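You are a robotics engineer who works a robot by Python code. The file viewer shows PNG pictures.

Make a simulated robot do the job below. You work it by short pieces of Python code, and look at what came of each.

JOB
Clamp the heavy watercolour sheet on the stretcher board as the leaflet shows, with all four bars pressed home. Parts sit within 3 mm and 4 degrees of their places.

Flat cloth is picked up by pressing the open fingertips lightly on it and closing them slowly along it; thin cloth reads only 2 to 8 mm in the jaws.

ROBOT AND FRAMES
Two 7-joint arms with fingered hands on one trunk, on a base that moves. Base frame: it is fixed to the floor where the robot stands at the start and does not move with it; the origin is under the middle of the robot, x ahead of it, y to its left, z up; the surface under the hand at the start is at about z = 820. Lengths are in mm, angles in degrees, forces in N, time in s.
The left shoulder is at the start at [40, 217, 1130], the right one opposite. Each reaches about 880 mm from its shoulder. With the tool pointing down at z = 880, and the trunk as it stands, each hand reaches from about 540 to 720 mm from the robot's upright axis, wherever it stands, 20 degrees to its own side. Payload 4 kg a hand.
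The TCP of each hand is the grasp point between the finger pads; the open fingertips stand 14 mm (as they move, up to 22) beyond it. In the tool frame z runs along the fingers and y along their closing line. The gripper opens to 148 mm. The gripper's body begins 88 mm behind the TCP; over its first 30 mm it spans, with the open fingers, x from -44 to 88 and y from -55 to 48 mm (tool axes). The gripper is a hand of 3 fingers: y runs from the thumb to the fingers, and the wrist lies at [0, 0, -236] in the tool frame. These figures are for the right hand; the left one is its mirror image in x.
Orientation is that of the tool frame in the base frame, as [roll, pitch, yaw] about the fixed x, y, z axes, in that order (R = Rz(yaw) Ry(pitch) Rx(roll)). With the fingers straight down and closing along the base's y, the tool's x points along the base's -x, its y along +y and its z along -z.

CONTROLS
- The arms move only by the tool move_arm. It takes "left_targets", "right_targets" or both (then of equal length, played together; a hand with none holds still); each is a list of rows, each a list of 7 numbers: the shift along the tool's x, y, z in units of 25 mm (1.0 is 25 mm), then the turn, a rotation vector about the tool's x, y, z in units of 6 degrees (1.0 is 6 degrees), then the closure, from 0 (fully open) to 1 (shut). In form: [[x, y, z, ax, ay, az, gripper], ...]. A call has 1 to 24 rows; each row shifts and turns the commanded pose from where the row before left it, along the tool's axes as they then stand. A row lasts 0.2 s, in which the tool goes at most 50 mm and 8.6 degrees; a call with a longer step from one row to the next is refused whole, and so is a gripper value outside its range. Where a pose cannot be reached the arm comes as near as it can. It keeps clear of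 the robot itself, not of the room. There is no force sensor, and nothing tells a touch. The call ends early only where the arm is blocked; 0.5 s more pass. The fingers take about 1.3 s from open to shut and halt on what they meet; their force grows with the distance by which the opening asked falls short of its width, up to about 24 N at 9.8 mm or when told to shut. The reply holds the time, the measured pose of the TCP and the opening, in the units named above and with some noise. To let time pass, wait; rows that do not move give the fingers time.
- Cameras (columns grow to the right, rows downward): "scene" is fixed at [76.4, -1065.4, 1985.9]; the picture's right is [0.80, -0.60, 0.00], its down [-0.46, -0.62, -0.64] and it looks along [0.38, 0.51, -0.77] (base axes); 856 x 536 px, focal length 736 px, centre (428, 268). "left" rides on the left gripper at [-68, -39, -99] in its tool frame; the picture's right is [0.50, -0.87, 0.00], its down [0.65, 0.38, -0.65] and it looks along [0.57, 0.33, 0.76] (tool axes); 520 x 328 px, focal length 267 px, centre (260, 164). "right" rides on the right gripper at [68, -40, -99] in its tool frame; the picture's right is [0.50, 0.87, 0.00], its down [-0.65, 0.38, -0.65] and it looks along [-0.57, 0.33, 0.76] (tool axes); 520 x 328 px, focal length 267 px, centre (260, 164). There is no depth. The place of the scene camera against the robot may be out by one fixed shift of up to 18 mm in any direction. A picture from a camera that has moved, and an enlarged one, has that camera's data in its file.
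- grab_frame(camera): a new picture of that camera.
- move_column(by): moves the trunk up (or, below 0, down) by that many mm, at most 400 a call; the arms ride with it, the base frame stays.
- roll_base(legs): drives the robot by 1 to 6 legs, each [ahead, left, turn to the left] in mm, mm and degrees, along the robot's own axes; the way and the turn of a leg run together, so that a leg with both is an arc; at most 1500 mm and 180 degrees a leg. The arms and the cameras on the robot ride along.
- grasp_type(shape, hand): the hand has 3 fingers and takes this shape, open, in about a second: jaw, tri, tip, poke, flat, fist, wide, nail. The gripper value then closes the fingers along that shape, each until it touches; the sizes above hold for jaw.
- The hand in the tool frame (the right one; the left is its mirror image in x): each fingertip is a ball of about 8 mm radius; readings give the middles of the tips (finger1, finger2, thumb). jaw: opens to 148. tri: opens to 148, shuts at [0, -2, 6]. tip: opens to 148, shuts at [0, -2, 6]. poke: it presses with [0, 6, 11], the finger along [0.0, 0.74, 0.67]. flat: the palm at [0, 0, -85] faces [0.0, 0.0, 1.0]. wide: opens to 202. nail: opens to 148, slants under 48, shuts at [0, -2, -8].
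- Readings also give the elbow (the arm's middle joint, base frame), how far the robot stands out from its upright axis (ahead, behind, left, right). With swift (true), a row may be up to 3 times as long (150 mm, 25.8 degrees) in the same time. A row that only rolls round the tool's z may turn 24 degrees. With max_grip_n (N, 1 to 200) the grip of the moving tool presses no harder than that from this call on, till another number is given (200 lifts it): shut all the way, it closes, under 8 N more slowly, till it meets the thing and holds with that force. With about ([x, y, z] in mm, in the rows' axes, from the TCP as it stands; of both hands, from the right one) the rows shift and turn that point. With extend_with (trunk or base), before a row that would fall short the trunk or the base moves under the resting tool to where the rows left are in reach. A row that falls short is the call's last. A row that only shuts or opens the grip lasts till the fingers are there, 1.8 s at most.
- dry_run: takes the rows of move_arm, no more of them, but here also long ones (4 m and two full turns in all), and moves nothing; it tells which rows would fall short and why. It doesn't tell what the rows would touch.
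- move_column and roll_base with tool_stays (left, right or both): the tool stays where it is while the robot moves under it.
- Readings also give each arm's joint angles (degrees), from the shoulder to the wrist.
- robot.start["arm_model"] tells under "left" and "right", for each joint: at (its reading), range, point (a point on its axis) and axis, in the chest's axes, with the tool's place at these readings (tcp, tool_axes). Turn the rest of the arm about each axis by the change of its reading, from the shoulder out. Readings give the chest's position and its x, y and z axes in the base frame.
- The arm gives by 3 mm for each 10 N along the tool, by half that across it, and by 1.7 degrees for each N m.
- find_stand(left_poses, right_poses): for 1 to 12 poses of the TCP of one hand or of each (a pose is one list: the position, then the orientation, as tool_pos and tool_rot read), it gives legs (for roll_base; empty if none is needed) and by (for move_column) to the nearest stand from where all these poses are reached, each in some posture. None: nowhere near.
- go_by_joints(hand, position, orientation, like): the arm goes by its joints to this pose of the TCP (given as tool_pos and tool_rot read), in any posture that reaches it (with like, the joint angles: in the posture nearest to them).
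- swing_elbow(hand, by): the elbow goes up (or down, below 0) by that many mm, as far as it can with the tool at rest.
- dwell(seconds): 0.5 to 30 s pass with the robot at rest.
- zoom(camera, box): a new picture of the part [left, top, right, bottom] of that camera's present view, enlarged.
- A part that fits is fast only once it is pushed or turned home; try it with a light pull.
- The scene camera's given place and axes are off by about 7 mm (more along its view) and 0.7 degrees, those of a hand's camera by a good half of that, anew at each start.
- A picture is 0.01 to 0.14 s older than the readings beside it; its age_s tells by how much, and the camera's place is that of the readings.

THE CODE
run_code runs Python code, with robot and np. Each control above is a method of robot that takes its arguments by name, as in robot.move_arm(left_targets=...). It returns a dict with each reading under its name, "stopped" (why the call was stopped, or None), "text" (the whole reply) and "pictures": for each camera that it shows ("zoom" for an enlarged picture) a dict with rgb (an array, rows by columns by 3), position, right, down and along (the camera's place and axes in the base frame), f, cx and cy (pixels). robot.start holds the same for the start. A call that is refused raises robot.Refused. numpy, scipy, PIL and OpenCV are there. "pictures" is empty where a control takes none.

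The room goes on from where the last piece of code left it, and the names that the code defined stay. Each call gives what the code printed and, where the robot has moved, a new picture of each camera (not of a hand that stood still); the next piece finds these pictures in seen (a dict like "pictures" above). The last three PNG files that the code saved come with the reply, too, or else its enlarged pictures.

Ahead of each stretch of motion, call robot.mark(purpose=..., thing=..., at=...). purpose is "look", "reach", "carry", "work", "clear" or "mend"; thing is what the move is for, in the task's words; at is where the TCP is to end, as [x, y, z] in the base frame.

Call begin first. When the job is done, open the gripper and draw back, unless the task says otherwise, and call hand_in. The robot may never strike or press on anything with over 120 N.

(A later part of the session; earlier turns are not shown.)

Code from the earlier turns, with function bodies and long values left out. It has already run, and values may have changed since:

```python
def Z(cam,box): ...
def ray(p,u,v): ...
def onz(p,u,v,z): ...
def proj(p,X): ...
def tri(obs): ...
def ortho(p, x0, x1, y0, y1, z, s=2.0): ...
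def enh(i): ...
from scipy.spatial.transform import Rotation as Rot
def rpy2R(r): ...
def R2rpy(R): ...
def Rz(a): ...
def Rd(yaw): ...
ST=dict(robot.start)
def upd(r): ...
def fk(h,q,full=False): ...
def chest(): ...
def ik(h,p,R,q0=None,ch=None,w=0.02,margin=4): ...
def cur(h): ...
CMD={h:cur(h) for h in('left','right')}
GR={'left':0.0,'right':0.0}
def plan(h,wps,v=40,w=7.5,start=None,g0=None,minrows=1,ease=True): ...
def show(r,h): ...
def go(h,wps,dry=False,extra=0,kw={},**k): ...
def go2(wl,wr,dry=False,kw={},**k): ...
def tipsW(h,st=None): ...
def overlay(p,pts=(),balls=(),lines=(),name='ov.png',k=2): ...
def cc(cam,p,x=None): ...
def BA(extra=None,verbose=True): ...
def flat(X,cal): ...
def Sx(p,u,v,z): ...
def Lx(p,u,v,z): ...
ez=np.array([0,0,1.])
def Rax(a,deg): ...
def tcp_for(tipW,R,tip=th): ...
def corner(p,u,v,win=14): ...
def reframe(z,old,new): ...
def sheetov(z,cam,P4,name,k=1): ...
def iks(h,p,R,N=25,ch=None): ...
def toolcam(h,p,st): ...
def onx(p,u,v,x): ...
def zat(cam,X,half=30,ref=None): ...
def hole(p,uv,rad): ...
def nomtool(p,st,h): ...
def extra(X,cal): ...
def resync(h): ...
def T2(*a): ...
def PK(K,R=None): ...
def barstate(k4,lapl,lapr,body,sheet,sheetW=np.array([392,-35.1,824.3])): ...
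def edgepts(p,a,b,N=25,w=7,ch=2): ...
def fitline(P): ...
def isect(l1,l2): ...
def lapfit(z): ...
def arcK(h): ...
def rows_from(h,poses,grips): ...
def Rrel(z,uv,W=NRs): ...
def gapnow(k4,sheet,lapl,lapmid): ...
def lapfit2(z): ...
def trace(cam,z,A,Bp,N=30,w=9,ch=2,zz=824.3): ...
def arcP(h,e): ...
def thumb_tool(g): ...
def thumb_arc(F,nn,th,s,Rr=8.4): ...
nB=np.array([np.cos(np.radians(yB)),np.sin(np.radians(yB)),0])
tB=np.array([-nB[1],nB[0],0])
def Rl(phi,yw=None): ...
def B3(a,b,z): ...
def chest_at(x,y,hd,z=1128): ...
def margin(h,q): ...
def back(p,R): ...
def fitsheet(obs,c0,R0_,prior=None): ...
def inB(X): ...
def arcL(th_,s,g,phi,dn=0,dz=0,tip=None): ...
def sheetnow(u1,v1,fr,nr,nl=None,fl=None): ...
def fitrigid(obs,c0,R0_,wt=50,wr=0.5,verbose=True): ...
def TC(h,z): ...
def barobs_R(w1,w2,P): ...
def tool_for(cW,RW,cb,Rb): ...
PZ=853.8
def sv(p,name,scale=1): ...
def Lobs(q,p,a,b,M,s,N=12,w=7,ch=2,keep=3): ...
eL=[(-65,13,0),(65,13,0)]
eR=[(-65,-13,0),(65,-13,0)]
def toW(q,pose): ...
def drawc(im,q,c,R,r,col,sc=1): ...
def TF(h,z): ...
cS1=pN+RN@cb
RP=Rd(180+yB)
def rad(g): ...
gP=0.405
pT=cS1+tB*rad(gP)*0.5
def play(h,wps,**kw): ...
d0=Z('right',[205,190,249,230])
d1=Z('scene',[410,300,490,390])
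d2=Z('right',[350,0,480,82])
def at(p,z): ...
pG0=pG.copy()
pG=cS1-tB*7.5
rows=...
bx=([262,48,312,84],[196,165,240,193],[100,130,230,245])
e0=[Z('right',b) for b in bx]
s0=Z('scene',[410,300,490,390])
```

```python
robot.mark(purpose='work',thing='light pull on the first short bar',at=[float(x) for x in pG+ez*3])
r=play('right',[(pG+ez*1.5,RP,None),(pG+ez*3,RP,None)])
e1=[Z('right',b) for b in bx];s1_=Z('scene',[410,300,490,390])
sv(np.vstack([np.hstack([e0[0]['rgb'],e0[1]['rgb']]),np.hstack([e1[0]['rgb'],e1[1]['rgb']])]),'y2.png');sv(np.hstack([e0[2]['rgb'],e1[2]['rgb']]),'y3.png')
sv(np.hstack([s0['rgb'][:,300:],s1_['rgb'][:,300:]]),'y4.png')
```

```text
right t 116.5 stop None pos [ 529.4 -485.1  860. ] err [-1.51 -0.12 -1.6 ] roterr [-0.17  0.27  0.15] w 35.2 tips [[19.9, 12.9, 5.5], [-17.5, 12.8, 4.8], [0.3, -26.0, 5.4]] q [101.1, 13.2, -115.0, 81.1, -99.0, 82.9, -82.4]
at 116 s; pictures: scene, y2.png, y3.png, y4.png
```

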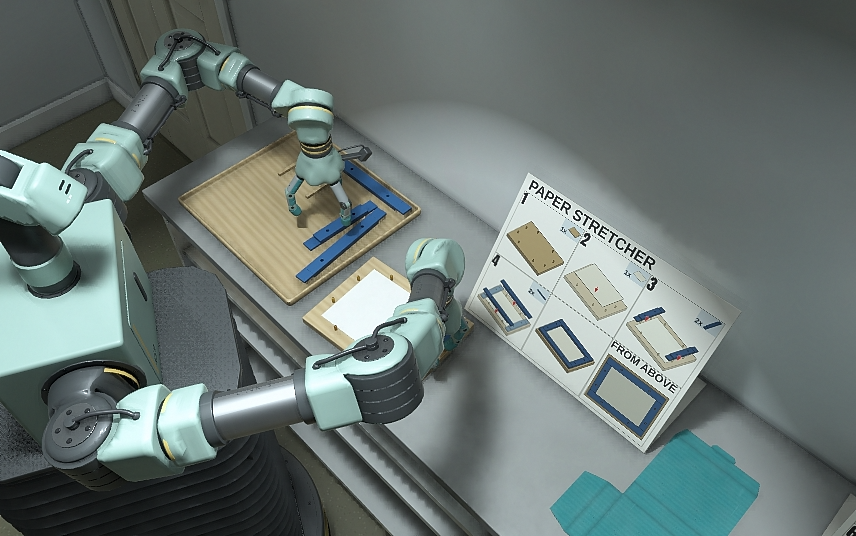

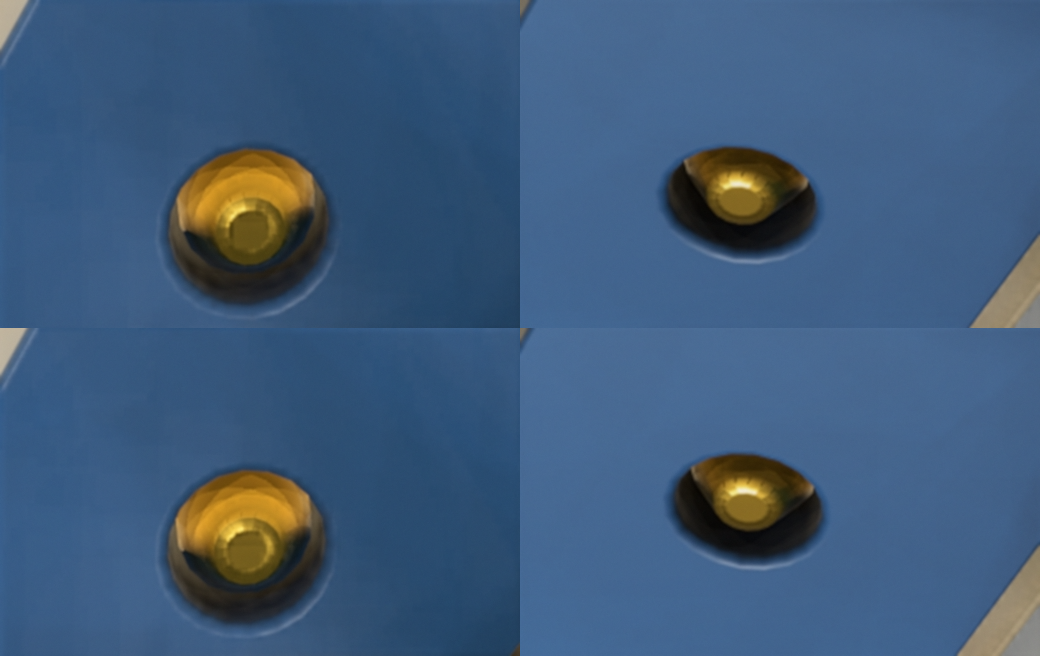

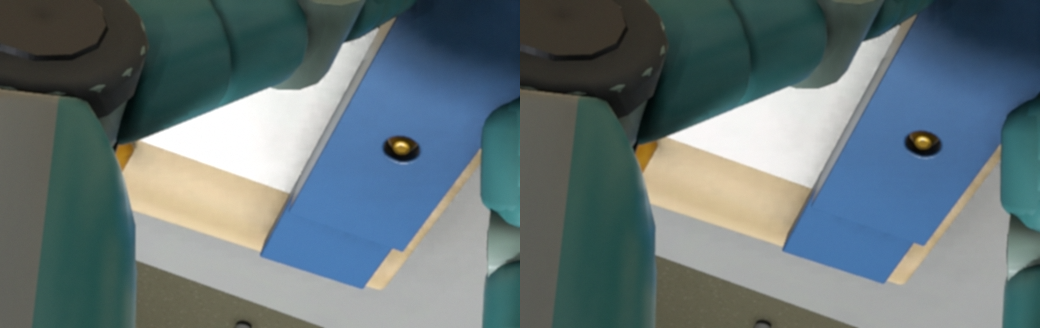

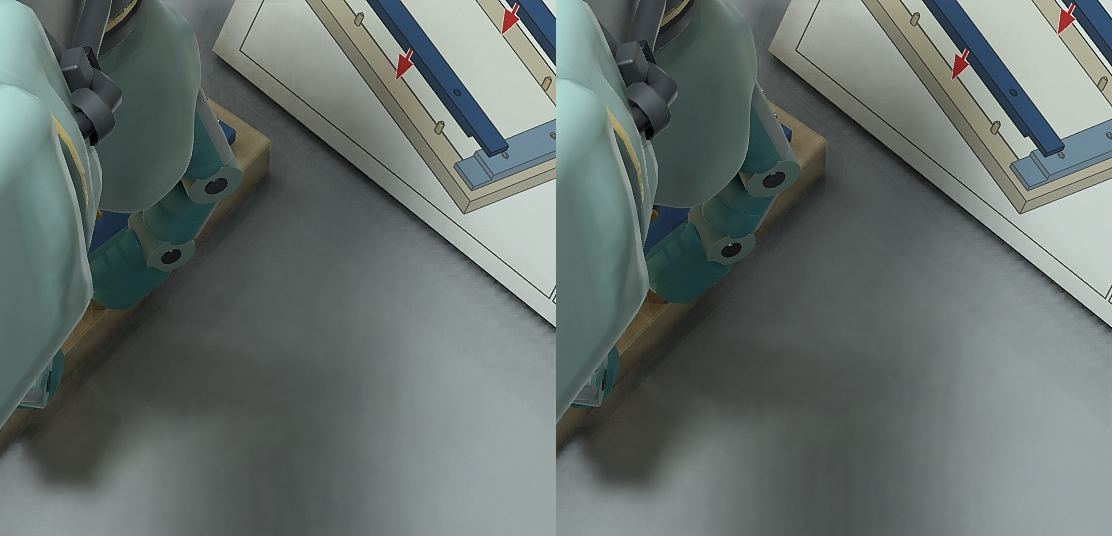

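```python
sc=robot.grab_frame(camera='scene')['pictures']['scene']
print(Sx(sc,465,307,822),Sx(sc,645,452,822),Sx(sc,555,500,822))
pk=np.array([455.,-680.,935.])
robot.mark(purpose='clear',thing='first short bar',at=[float(x) for x in pk])
r=play('right',[(pG+ez*2,RP,0.67)])
r=go('right',[(pG+ez*22,RP,0.66),(pG+ez*50-tB*30-nB*15,RP,0.5),(pk,Rd(180+0),0.0)],v=38)
robot.mark(purpose='reach',thing='second short bar',at=[568.,-92.,839.])
r=upd(robot.grasp_type(shape='jaw',hand='left'));GR['left']=0.0;show(r,'left')
```

```text
[ 647.51 -425.57  822.  ] [ 702.91 -844.72  822.  ] [ 523.82 -815.62  822.  ]
right t 117.3 stop None pos [ 529.6 -484.7  860.2] err [-1.31  0.28 -0.4 ] roterr [-0.05  0.19  0.15] w 48.5 tips [[27.9, 16.4, 5.6], [-28.2, 15.0, 6.2], [-0.1, -33.6, 5.8]] q [101.0, 13.2, -115.0, 81.0, -99.0, 82.9, -82.4]
right t 120.2 stop None pos [ 454.5 -681.2  933.9] err [-0.5 -1.2 -1.1] roterr [-0.1 -0.   0.1] w 147.0 tips [[70.9, 41.0, 6.0], [-71.2, 41.4, 4.6], [0.2, -81.8, 5.9]] q [113.3, 39.8, -120.2, 91.3, -98.8, 90.0, -90.2]
left t 121.1 stop None pos [545.8 -93.9 900. ] err [ 0.8 -1.9  0. ] roterr [ 0.13 -0.18 -0.05] w 145.9 tips [[-70.8, 40.9, 5.0], [71.2, 40.4, 5.2], [0.3, -81.5, 6.0]] q [100.7, 61.1, -102.4, 113.4, -118.9, 102.7, -44.5]
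at 121 s; pictures: scene, right, left
```

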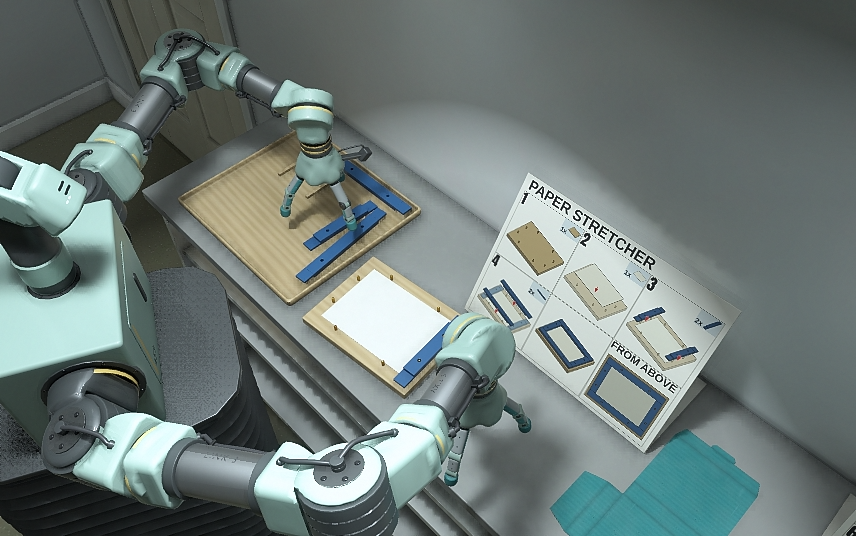

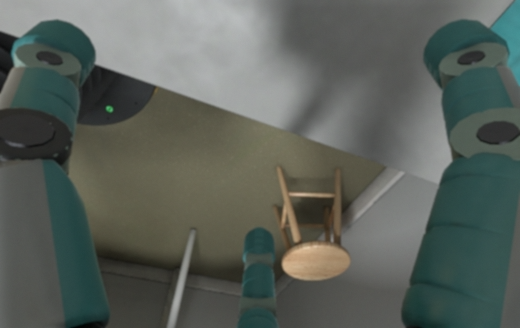

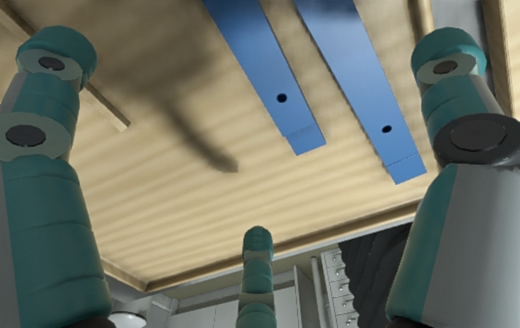

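```python
sB=Z('scene',[295,250,475,405]);sv(sB,'y2.png',1.4)
l0=Z('left',[190,0,450,190]);sv(l0,'y3.png',2)
def WC(h,z): return toW(TF(h,z),CMD[h])
wl=WC('left',l0)
tl=Z('scene',[280,150,430,300]);sv(tl,'y4.png',1.4)
```

```text
at 121 s; pictures: y2.png, y3.png, y4.png
```

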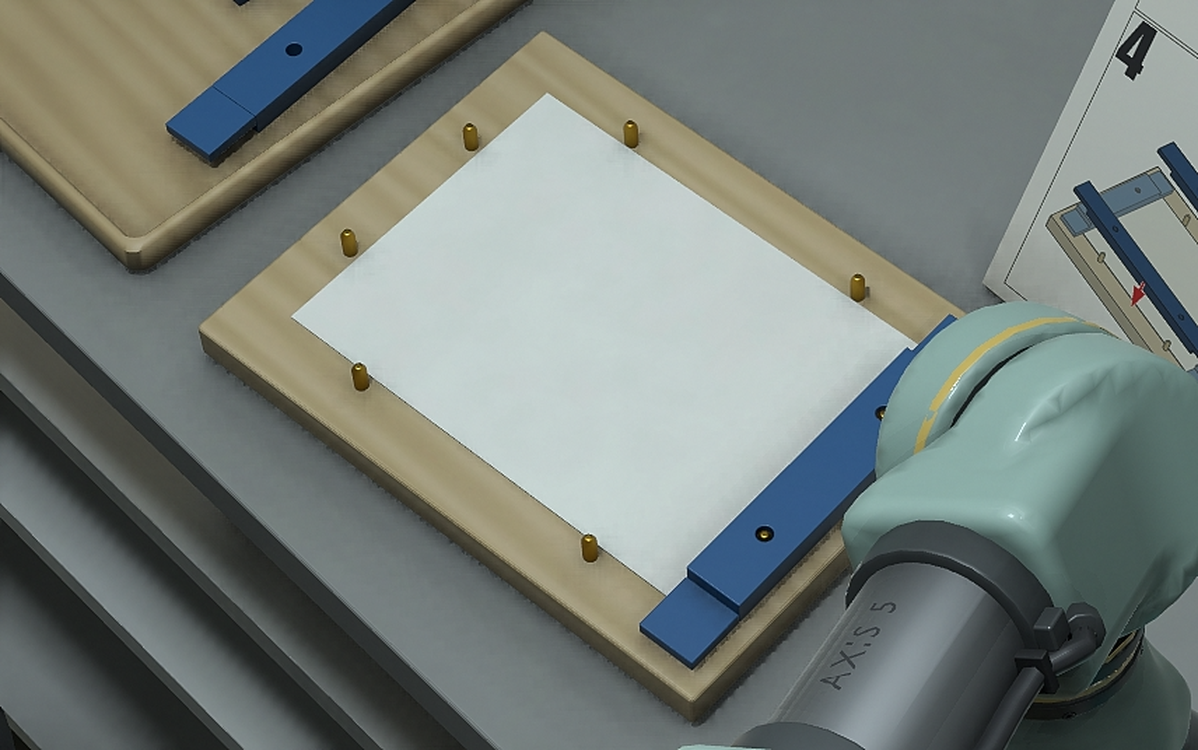

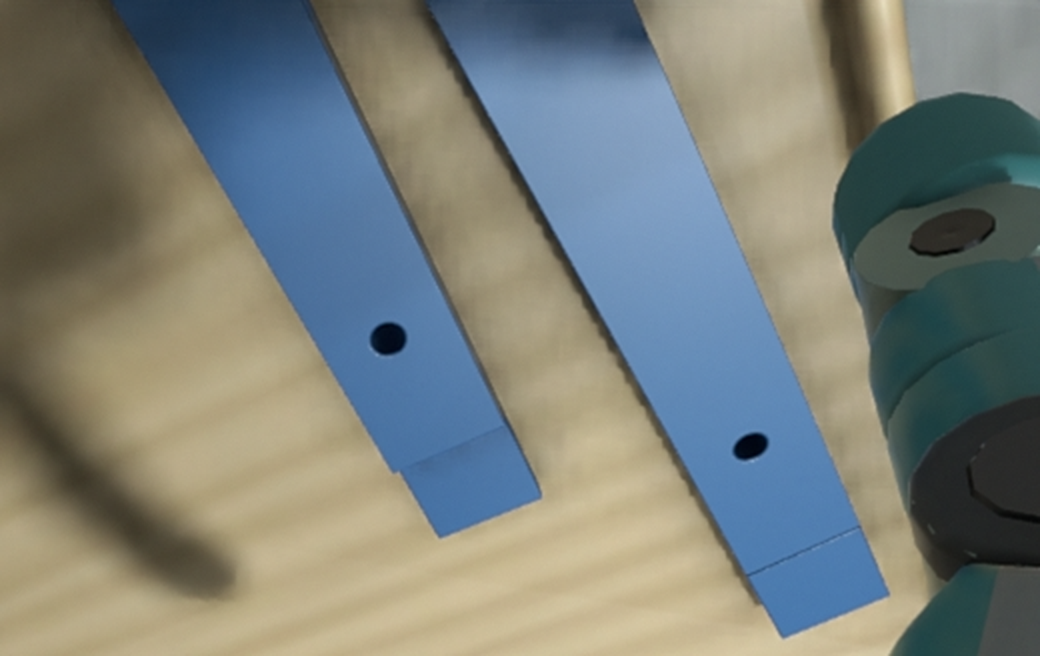

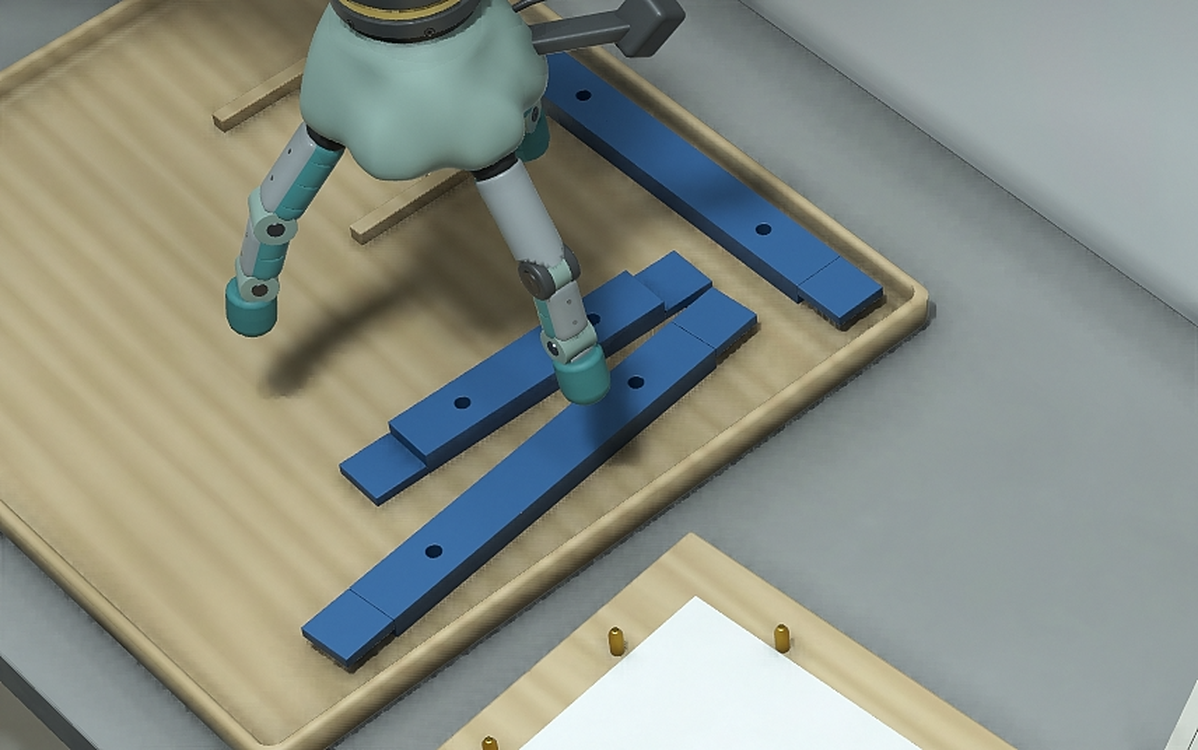

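```python
ZT=835.7
def Lp(w,u,v,z=ZT,s=2): return onz(w,u/s,v/s,z)
hs=onz(wl,*hole(l0,(194,169),9)[0],ZT);hl=onz(wl,*hole(l0,(375,223),8)[0],ZT);print('holes L',hs,hl)
def Ledge(w,p,a,b,z=ZT,ch=0,ww=4):
    P=edgepts(p,a,b,N=20,w=ww,ch=ch);X=np.array([onz(w,*uv,z) for uv in P]);c0,d=fitline(X[:,:2]);d=d*np.sign(d[0]) if abs(d[0])>.5 else d*np.sign(d[1]);return c0,d
E={}
E['s2L']=Ledge(wl,l0,(62,10),(192,228));E['l1L']=Ledge(wl,l0,(222,14),(370,280));E['l1R']=Ledge(wl,l0,(322,10),(426,256))
for k,(c0,d) in E.items(): print(k,c0,np.degrees(np.arctan2(d[1],d[0])))
print([Lp(wl,*x) for x in [(394,472),(505,425),(303,0),(748,574),(859,527),(888,595),(783,637)]])
print('rim',[Lp(wl,*x,z=834) for x in [(845,0),(870,110),(903,0),(913,95)]], Lp(wl,835,60,823.6))
print('scene holes',[Sx(tl,u/1.4,v/1.4,ZT) for u,v in [(462,402),(433,551),(635,382),(763,229),(583,95)]])
print('scene pins',[inB(Sx(sB,u/1.4,v/1.4,PZ)) for u,v in [(470,126),(348,232),(359,366),(589,537),(631,123),(857,277),(764,534)]])
```

```text
holes L [ 532.41 -104.15  835.7 ] [ 480.85 -166.24  835.7 ]
s2L [557.97 -88.37] 6.295557316439211
l1L [ 523.07 -142.2 ] 13.250931455931786
l1R [ 512.88 -171.47] 13.772439154221777
[array([502.44, -95.07, 835.7 ]), array([ 505.13, -120.01,  835.7 ]), array([ 590.42, -110.56,  835.7 ]), array([ 443.82, -162.48,  835.7 ]), array([ 449.34, -186.71,  835.7 ]), array([ 424.42, -192.78,  835.7 ]), array([ 418.6 , -168.68,  835.7 ])]
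rim [array([ 559.05, -186.98,  834.  ]), array([ 540.88, -190.37,  834.  ]), array([ 555.73, -195.14,  834.  ]), array([ 540.69, -196.82,  834.  ])] [ 546.73 -189.26  823.6 ]
scene holes [array([ 533.13, -104.92,  835.7 ]), array([ 480.72, -167.65,  835.7 ]), array([ 597.7 , -138.62,  835.7 ]), array([692.62, -95.99, 835.7 ]), array([675.7 ,  22.62, 835.7 ])]
scene pins [array([ 35.38, 108.99, 853.8 ]), array([-34.77, 108.7 , 853.8 ]), array([-77.89,  59.88, 853.8 ]), array([-77.81, -59.55, 853.8 ]), array([ 78.64,  60.21, 853.8 ]), array([ 78.17, -59.18, 853.8 ]), array([ -34.99, -108.21,  853.8 ])]
at 121 s; pictures: none, as the robot has not moved
```

```python
R7=Rd(7.0);yv=np.array([-np.sin(np.radians(7)),np.cos(np.radians(7)),0]);xv=np.array([np.cos(np.radians(7)),np.sin(np.radians(7)),0])
th0=np.array([526.,-126.6,0]);pS=at(th0+yv*rad(0.62),856)
robot.mark(purpose='reach',thing='second short bar',at=[567.,-88.,839.])
r=go('left',[(at(pS*0.8+CMD['left'][0]*0.2,876),R7,0.5),(pS,R7,0.62)],v=11,minrows=6)
l1_=Z('left',[190,30,450,194]);sv(l1_,'y3.png',2)
tl=Z('scene',[290,190,370,270]);sv(tl,'y4.png',1.2)
```

```text
left t 123.2 stop None pos [521.7 -93.3 856.4] err [ 0.1  -2.55  0.4 ] roterr [0.1  0.01 0.  ] w 56.2 tips [[-25.7, 15.7, 4.5], [25.7, 15.6, 4.8], [0.0, -38.0, 5.3]] q [94.7, 62.6, -103.0, 118.3, -122.3, 97.4, -38.9]
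at 123 s; pictures: scene, left, y3.png, y4.png
```

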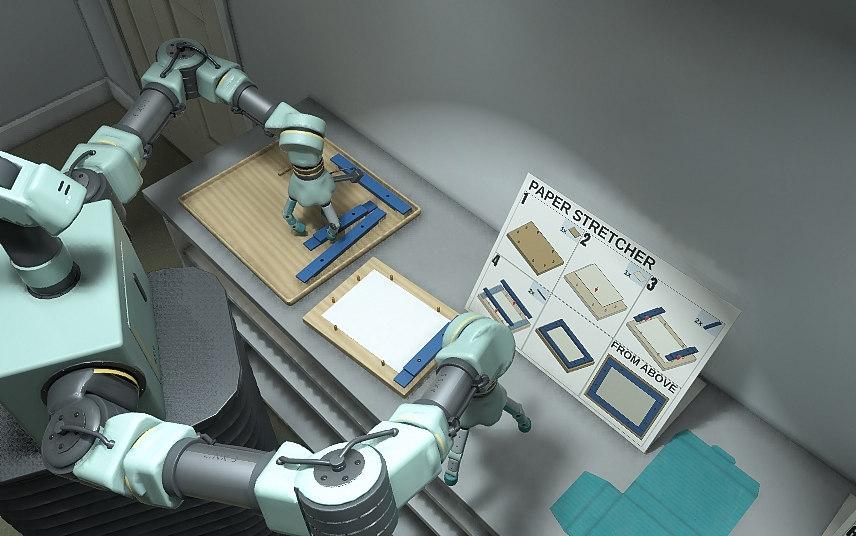

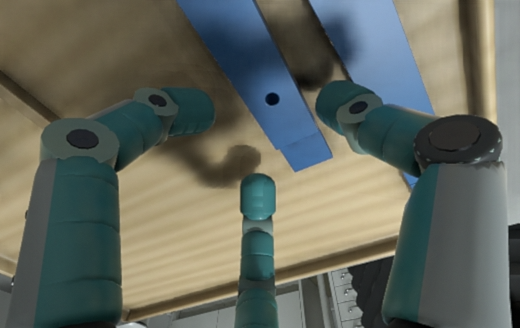

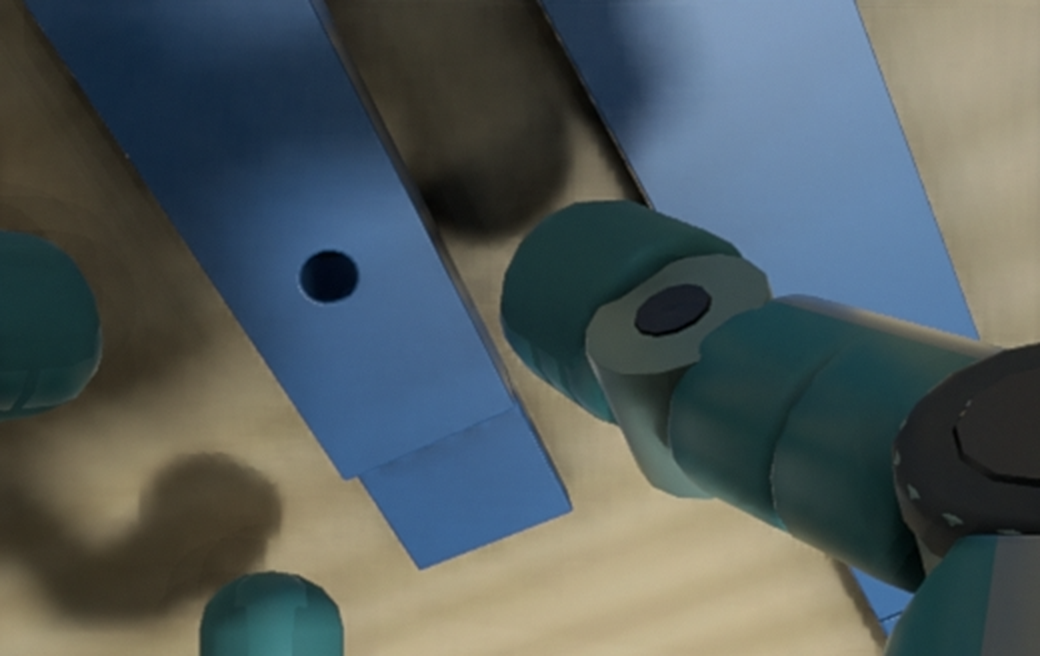

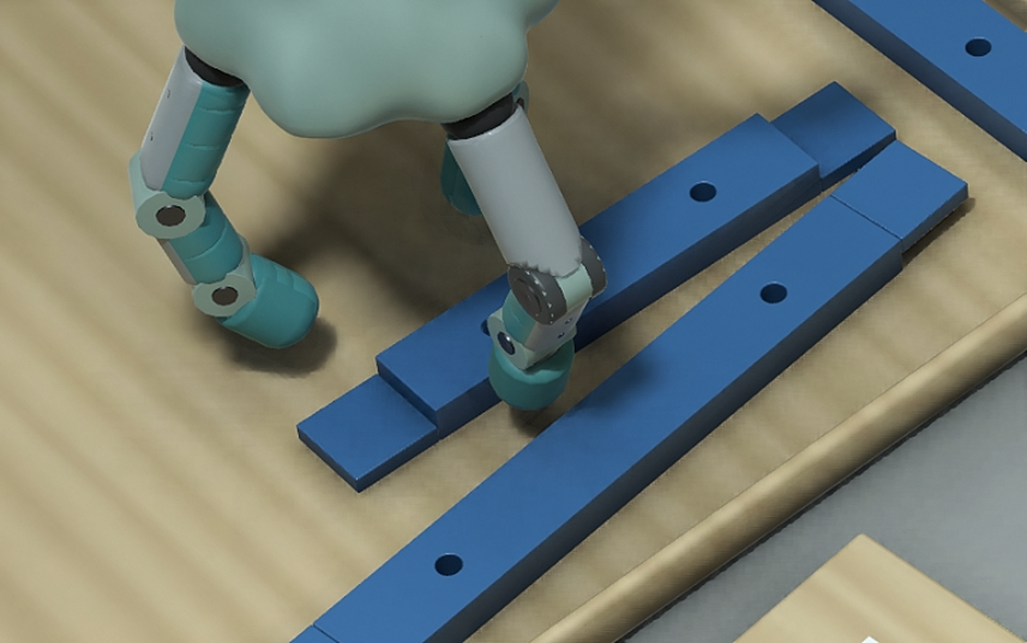

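```python
qt=TF('left',l1_);zt=856-ZT
def Tp(q,u,v,z,s=2): return onz(q,u/s,v/s,z)
print('s2 left',Tp(qt,25,0,zt),Tp(qt,342,477,zt));print('s2 right',Tp(qt,310,0,zt),Tp(qt,515,405,zt));print('l1 left',Tp(qt,540,0,zt),Tp(qt,650,205,zt));print('hole',Tp(qt,328,276,zt))
for nm,P in [('read',ST['left_fingertips']),('nom',[[-31.3,18,6],[31.3,18,6],[0,-36.1,6]])]:
    print(nm,(proj(qt,np.array(P))*2).round(0).tolist())
print('thumb front at z=6',Tp(qt,502,305,6),Tp(qt,600,201,6),'finger1',Tp(qt,102,330,6),'finger2',Tp(qt,272,572,10),Tp(qt,200,640,6),Tp(qt,344,640,6))
```

```text
s2 left [-52.01  -2.4   20.3 ] [18.54 -1.32 20.3 ]
s2 right [-37.47 -27.45  20.3 ] [ 19.25 -26.77  20.3 ]
l1 left [-25.77 -47.61  20.3 ] [  1.1  -50.59  20.3 ]
hole [ -9.52 -14.34  20.3 ]
read [[22.0, 353.0], [262.0, 630.0], [567.0, 312.0]]
nom [[-24.0, 317.0], [268.0, 653.0], [549.0, 317.0]]
thumb front at z=6 [ -3.93 -32.2    6.  ] [ -9.93 -45.22   6.  ] finger1 [-23.04   7.04   6.  ] finger2 [21.06 11.37 10.  ] [24.12 24.88  6.  ] [34.2  7.3  6. ]
at 123 s; pictures: none, as the robot has not moved
```

```python
p0=CMD['left'][0]
pA=at(p0+yv*3.3,852);pB=at(pA,840.8);pCn=at(pA+xv*45+yv*5.2,840.8)
r=play('left',[(pA,R7,None),(at(pA,846),R7,None),(at(pA,842),R7,None),(pB+xv*2+yv*0.3,R7,None),(pB*.8+pCn*.2,R7,None),(pB*.55+pCn*.45,R7,None),(pB*.3+pCn*.7,R7,None),(pB*.1+pCn*.9,R7,None),(pCn,R7,None)])
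l2_=Z('left',[130,0,450,230]);sv(l2_,'y3.png',2)
tl=Z('scene',[300,180,390,270]);sv(tl,'y4.png',1.2)
```

```text
left t 125.4 stop None pos [565.  -77.9 840.9] err [-0.23 -1.07  0.1 ] roterr [ 0.09  0.11 -0.  ] w 56.4 tips [[-31.2, 17.5, 5.9], [30.8, 17.3, 6.3], [0.4, -36.7, 6.2]] q [92.9, 61.2, -103.4, 107.8, -120.8, 94.8, -46.9]
at 125 s; pictures: scene, left, y3.png, y4.png
```

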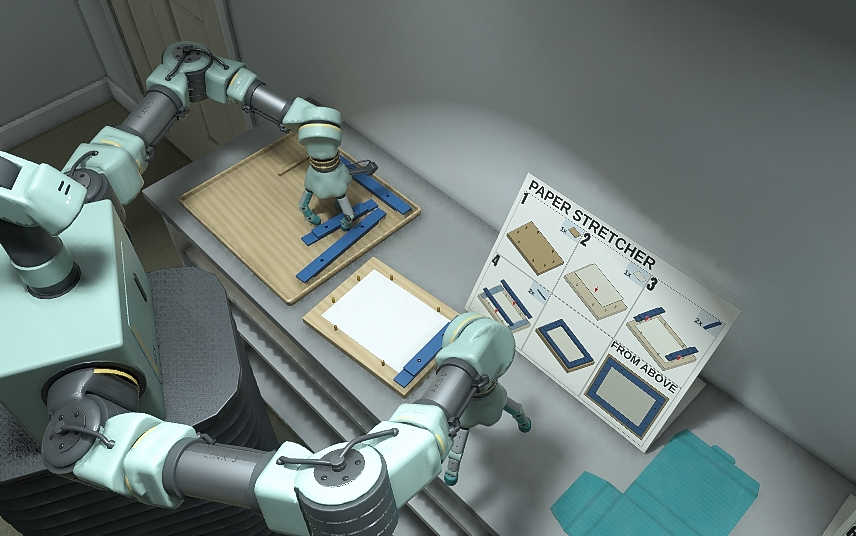

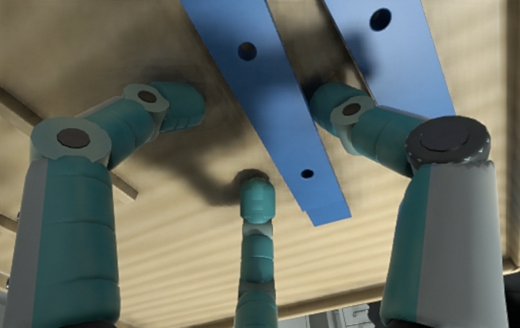

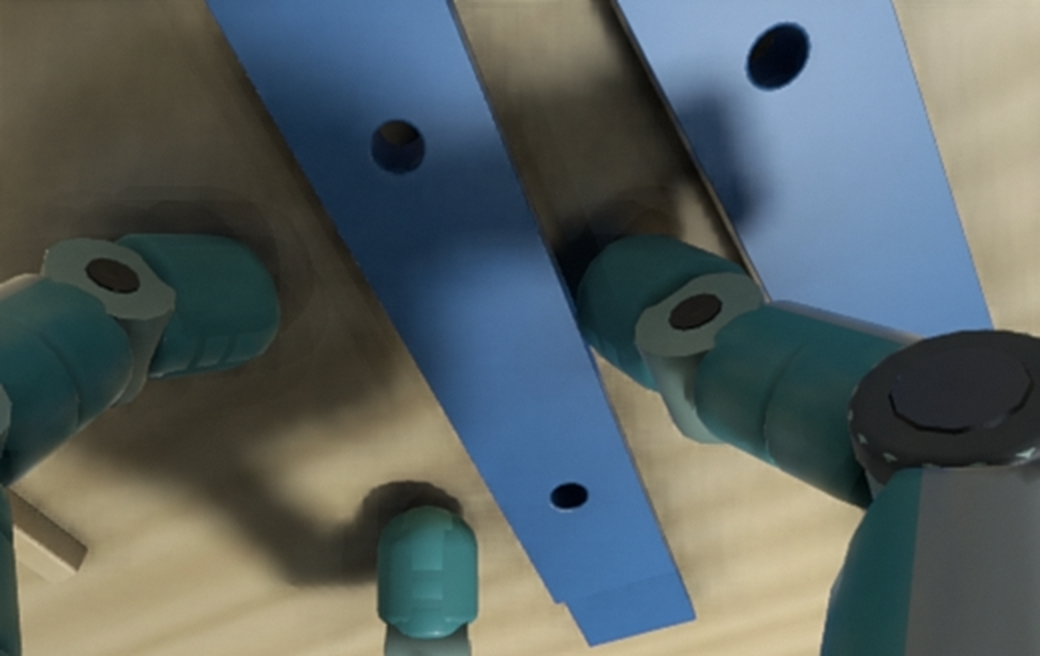

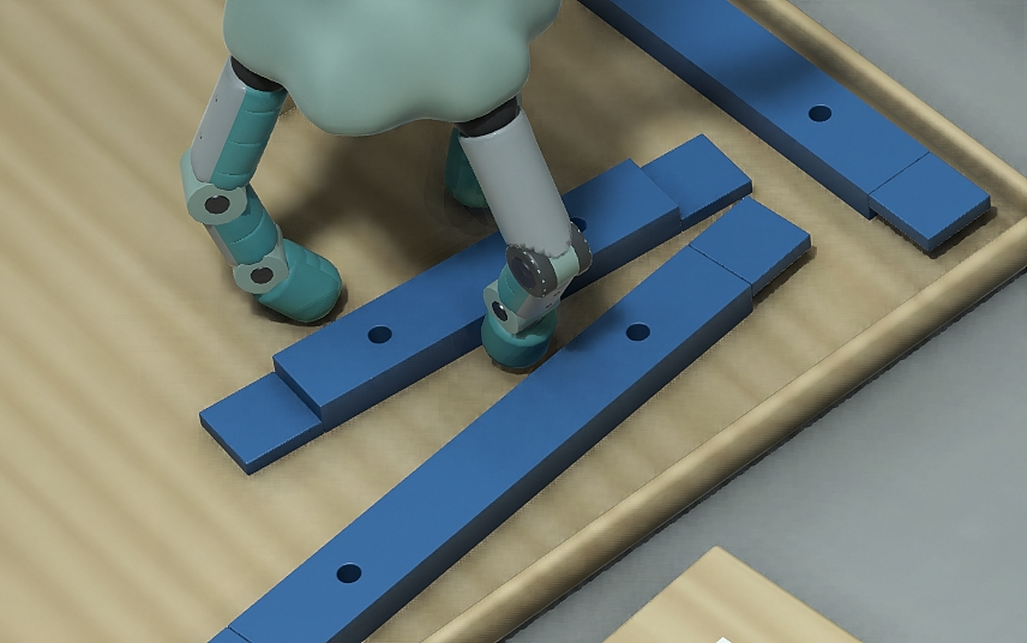

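```python
qt=TF('left',l2_)
# left hand: tool x points to the robot, y left; bar frame x = far, y = left, z = up
RbL0=np.diag([-1.,1,-1])
def barobs_L(p,qt,hf,hn,rf,rn,edgeL,edgeR,cor=[]):
    o=[(qt,hole(p,hf,rf)[0],(35,0,0),0.15),(qt,hole(p,hn,rn)[0],(-35,0,0),0.2)]
    for a,b in edgeL:o+=Lobs(qt,p,a,b,eL,0.3,w=3,keep=2)
    for a,b in edgeR:o+=Lobs(qt,p,a,b,eR,0.3,w=2,keep=2)
    return o+[(qt,uv,M,0.4) for uv,M in cor]
o=barobs_L(l2_,qt,(199,73),(284.5,247.5),13,8,[((106,4),(170,120)),((205,175),(275,296))],[((226,6),(262,95)),((303,200),(335,278))],[((278,301),(-65,13,0)),((295.5,323),(-91,13,-6)),((347,309),(-91,-13,-6))])
c_,R_=fitrigid(o,np.array([0,-14,5.]),RbL0)
print(c_,np.degrees(Rot.from_matrix(R_@RbL0.T).as_rotvec()))
print([onz(qt,*x[1],840.8-ZT) for x in o[:2]])
```

```text
res [ 0.1  0.7 -0.6 -1.2 -0.2  0.4 -0.4 -1.9  0.3  0.2  0.7  0.6  0.1  0.7 -0.7 -0.6  2.   0.3] sd [0.31 0.17 0.68] [1.16 0.37 0.13]
[ -2.82 -15.65   7.  ] [ 1.27 -0.01  4.79]
[array([-38.3 , -19.02,   5.1 ]), array([ 30.6 , -13.24,   5.1 ])]
at 125 s; pictures: none, as the robot has not moved
```

```python
p0=CMD['left'][0];pg=at(p0+xv*3.0-yv*5.5,837.8)
r=play('left',[(at(p0+xv*2-yv*1.5,839.5),R7,0.65),(at(p0+xv*3-yv*4,838.3),R7,0.68),(pg,R7,0.70),(pg,R7,0.775)])
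l3_=Z('left',[130,0,450,230]);sv(l3_,'y3.png',2)
tl=Z('scene',[300,180,390,270]);sv(tl,'y4.png',1.2)
```

```text
left t 127.0 stop None pos [569.4 -83.5 839.2] err [ 0.53 -1.58  1.4 ] roterr [ 0.01 -0.1   0.  ] w 34.7 tips [[-7.2, 10.0, -0.2], [7.2, 9.6, -0.1], [1.4, -26.7, 5.0]] q [92.5, 60.3, -103.2, 106.8, -120.7, 94.3, -46.7]
at 127 s; pictures: scene, left, y3.png, y4.png
```

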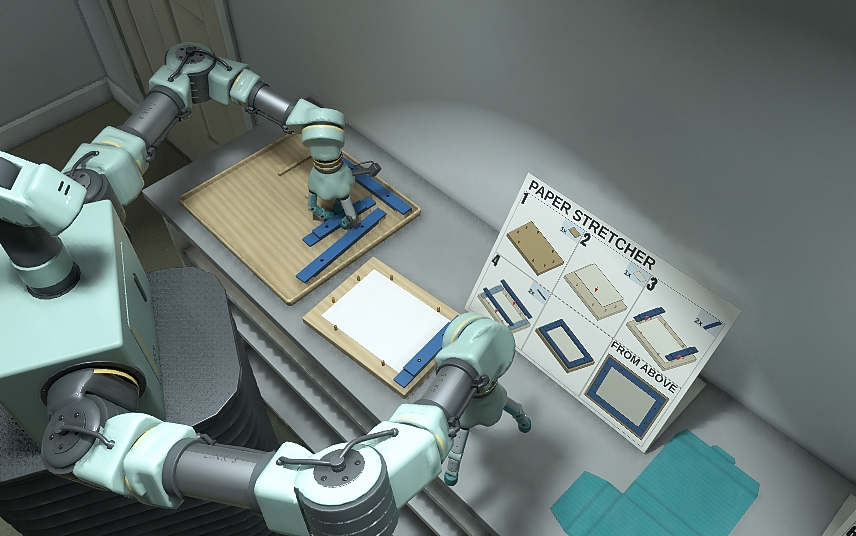

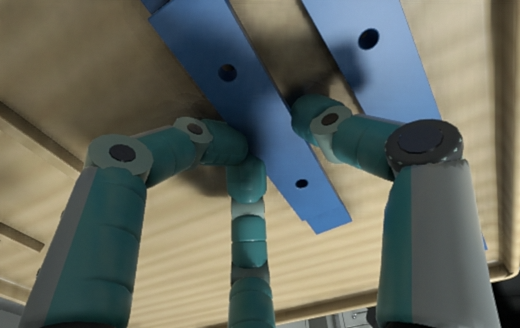

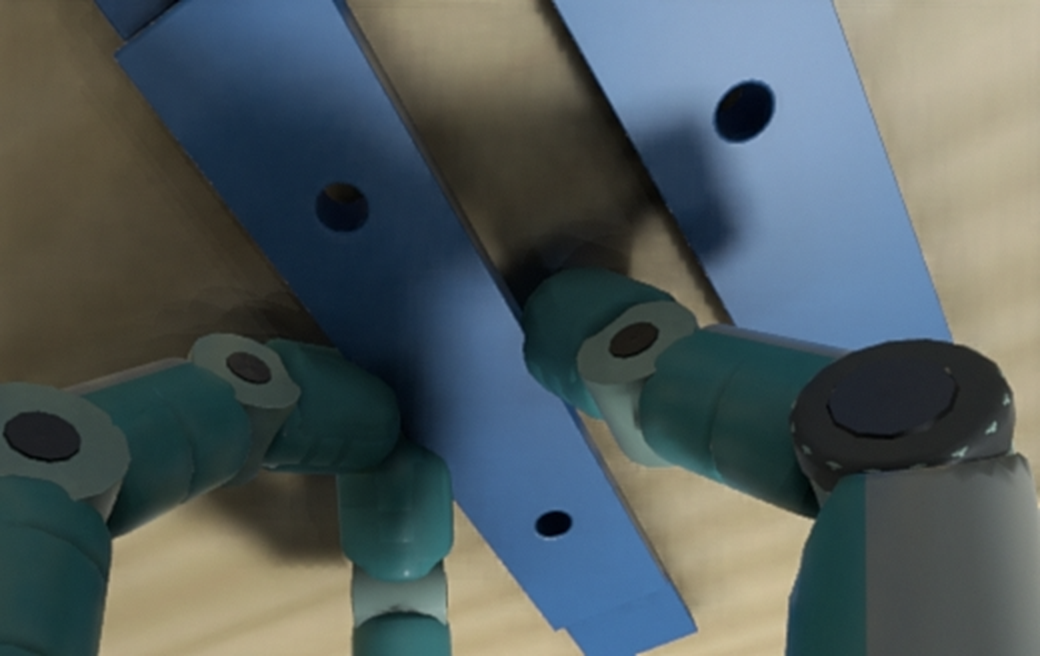

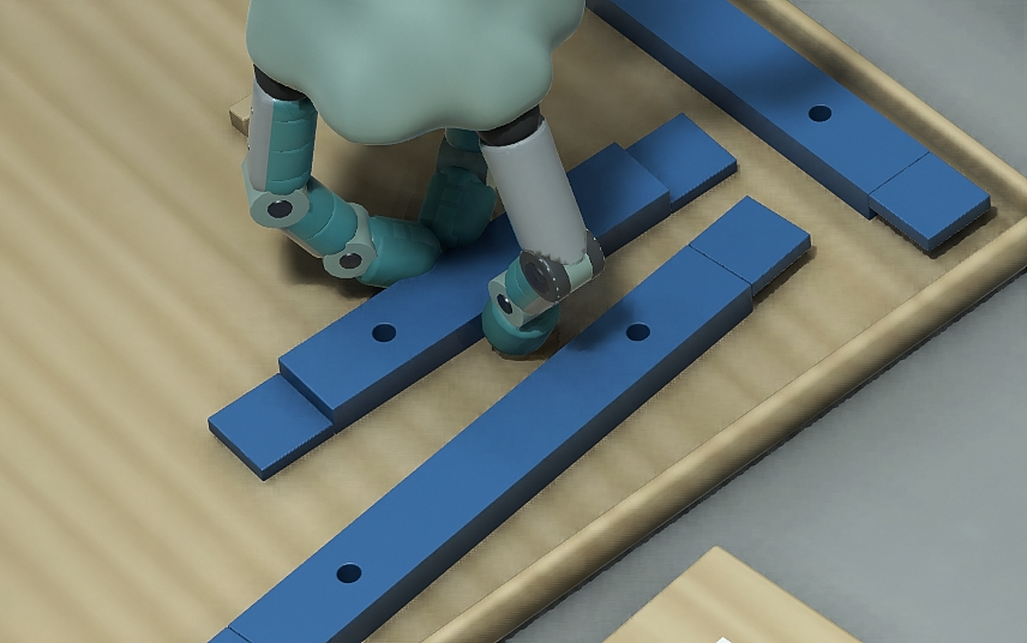

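```python
qt3=TF('left',l3_)
o3=barobs_L(l3_,qt3,(171,103.5),(276.5,261.5),13,8,[((62,33),(160,163)),((232,256),(274,309))],[((169,6),(250,143)),((292,218),(335,288))],[((277.5,315),(-65,13,0)),((348,315.5),(-91,-13,-6)),((57,27),(65,13,0))])
c3,R3=fitrigid(o3,np.array([0,-9,5.]),RbL0)
print(c3,np.degrees(Rot.from_matrix(R3@RbL0.T).as_rotvec()))
for o_,q_ in ((o,qt),(o3,qt3)):
    a,b=[onz(q_,*x[1],5.0) for x in o_[:2]];d=np.linalg.norm(a-b);h=5-q_['position'][2];print(d,'-> z',q_['position'][2]+h*70/d)
print(robot.start['text'][:0]); print([ (k,v) for k,v in ST.items() if 'left' in k])
```

```text
res [ 0.2  1.  -0.5 -1.6  0.1  1.1 -2.2 -0.5  0.5  0.2  1.1 -1.2  0.4  0.2  2.1 -0.1 -1.  -0.4] sd [0.29 0.21 0.64] [1.4  0.45 0.17]
[-0.37 -8.15  4.48] [-3.    0.31  0.16]
69.07384499459198 -> z 6.367416298834129
71.2531113176382 -> z 3.206437458494406

[('left_tool_pos', [569.4, -83.5, 839.2]), ('left_tool_rot', [180.0, 0.1, -173.0]), ('left_width', 34.7), ('left_shape', 'jaw'), ('left_fingertips', [[-7.2, 10.0, -0.2], [7.2, 9.6, -0.1], [1.4, -26.7, 5.0]]), ('left_joint angles', [92.5, 60.3, -103.2, 106.8, -120.7, 94.3, -46.7]), ('left_elbow', [420.0, 152.7, 1129.9]), ('trunk travel left (down, up)', [-300.0, 206.0]), ("left joints allow a turn about the tool's z of", [130.0, -250.0])]
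at 127 s; pictures: none, as the robot has not moved
```

```python
robot.mark(purpose='mend',thing='grip the second short bar anew',at=[float(x) for x in at(pg,838.2)])
pg=at(pg-yv*0.5,838.2)
r=play('left',[(pg,R7,0.67)],max_grip_n=200)
r=play('left',[(pg,R7,0.75)])
l3_=Z('left',[130,0,450,230]);sv(l3_,'y3.png',2)
```

```text
left t 128.6 stop None pos [570.  -83.3 839.5] err [ 1.06 -0.88  1.3 ] roterr [ 0.01 -0.1   0.  ] w 49.8 tips [[-26.6, 16.1, 6.1], [27.3, 15.9, 6.2], [-0.2, -34.4, 6.0]] q [92.5, 60.2, -103.2, 106.7, -120.7, 94.4, -46.7]
left t 129.7 stop None pos [569.2 -84.6 838.8] err [ 0.26 -2.18  0.6 ] roterr [0. 0. 0.] w 36.4 tips [[-8.7, 9.6, 1.8], [9.1, 9.9, 0.6], [0.3, -27.8, 5.4]] q [92.5, 60.2, -103.2, 106.8, -120.7, 94.4, -46.6]
at 130 s; pictures: scene, y3.png
```

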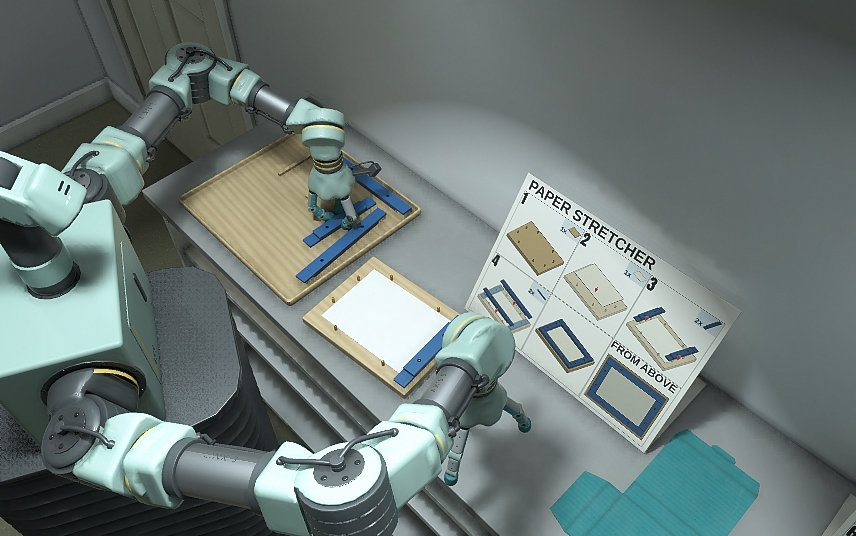

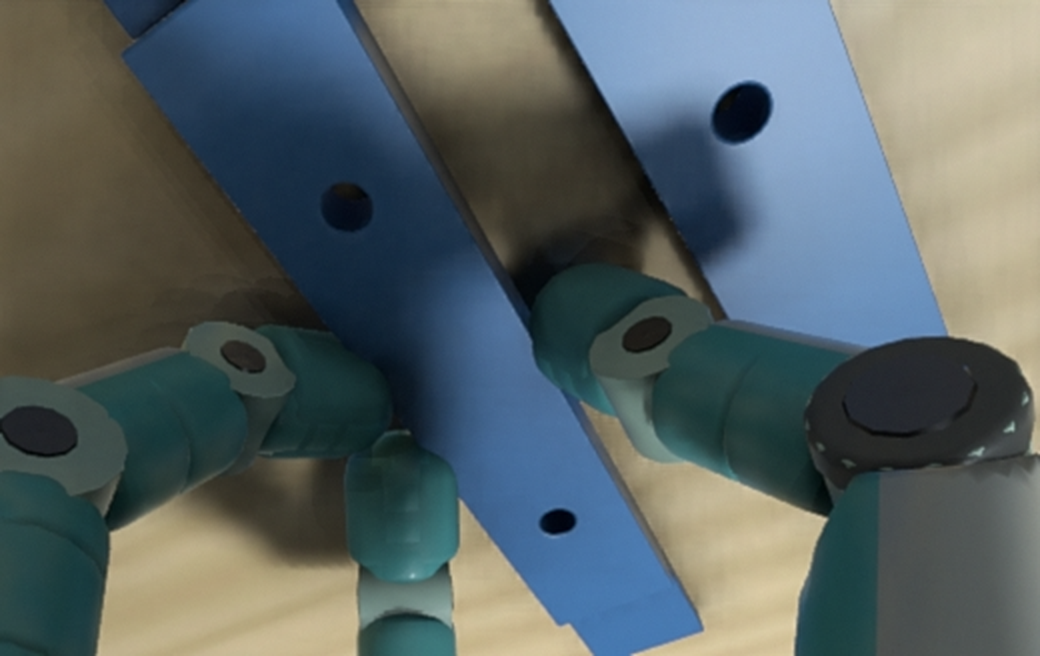

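```python
la=Z('left',[130,0,450,230])
pg=at(pg,835.4)
r=play('left',[(at(pg,838.2),R7,0.675)])
lb=Z('left',[130,0,450,230])
r=play('left',[(at(pg,836.6),R7,0.675),(pg,R7,0.675)])
lc=Z('left',[130,0,450,230]);sv(np.vstack([lb['rgb'],lc['rgb']]),'y3.png',1.6)
for p_ in (l3_,lb,lc):
    q_=TF('left',p_);hs_=[hole(p_,uv,rr)[0] for uv,rr in [((173,104),13),((278,261),8),((371,56),15)]]
    X=[onz(q_,*uv,5.0) for uv in hs_];d=np.linalg.norm(X[0]-X[1]);h=5-q_['position'][2]
    print(np.array(hs_).ravel(),d,'-> z',q_['position'][2]+h*70/d, np.linalg.norm(X[2]-X[1]))
```

```text
left t 130.9 stop None pos [569.2 -84.6 838.4] err [ 0.26 -2.18  0.2 ] roterr [0.1  0.01 0.  ] w 48.1 tips [[-14.2, 12.8, 1.8], [13.8, 13.0, 3.0], [-0.1, -33.9, 3.9]] q [92.4, 60.2, -103.2, 106.8, -120.8, 94.4, -46.6]
left t 131.8 stop None pos [568.2 -84.3 838. ] err [-0.74 -1.88  2.6 ] roterr [-0.36 -0.35 -0.  ] w 47.6 tips [[-14.2, 12.8, 1.8], [13.8, 13.0, 3.0], [0.0, -33.2, 4.8]] q [92.2, 60.2, -103.1, 106.8, -120.7, 94.0, -46.5]
[173.49 103.59 279.1  260.82 345.73  83.03] 70.76640688981873 -> z 3.895507017971269 67.67600223115987
[172.63 104.14 278.26 261.46 370.56  57.73] 70.91715410347278 -> z 3.6810700811040107 75.18205354129731
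[169.77 105.79 275.91 262.66 366.3   59.42] 71.07943321077337 -> z 3.451245699389986 75.39760459134794
at 132 s; pictures: scene, left, y3.png
```

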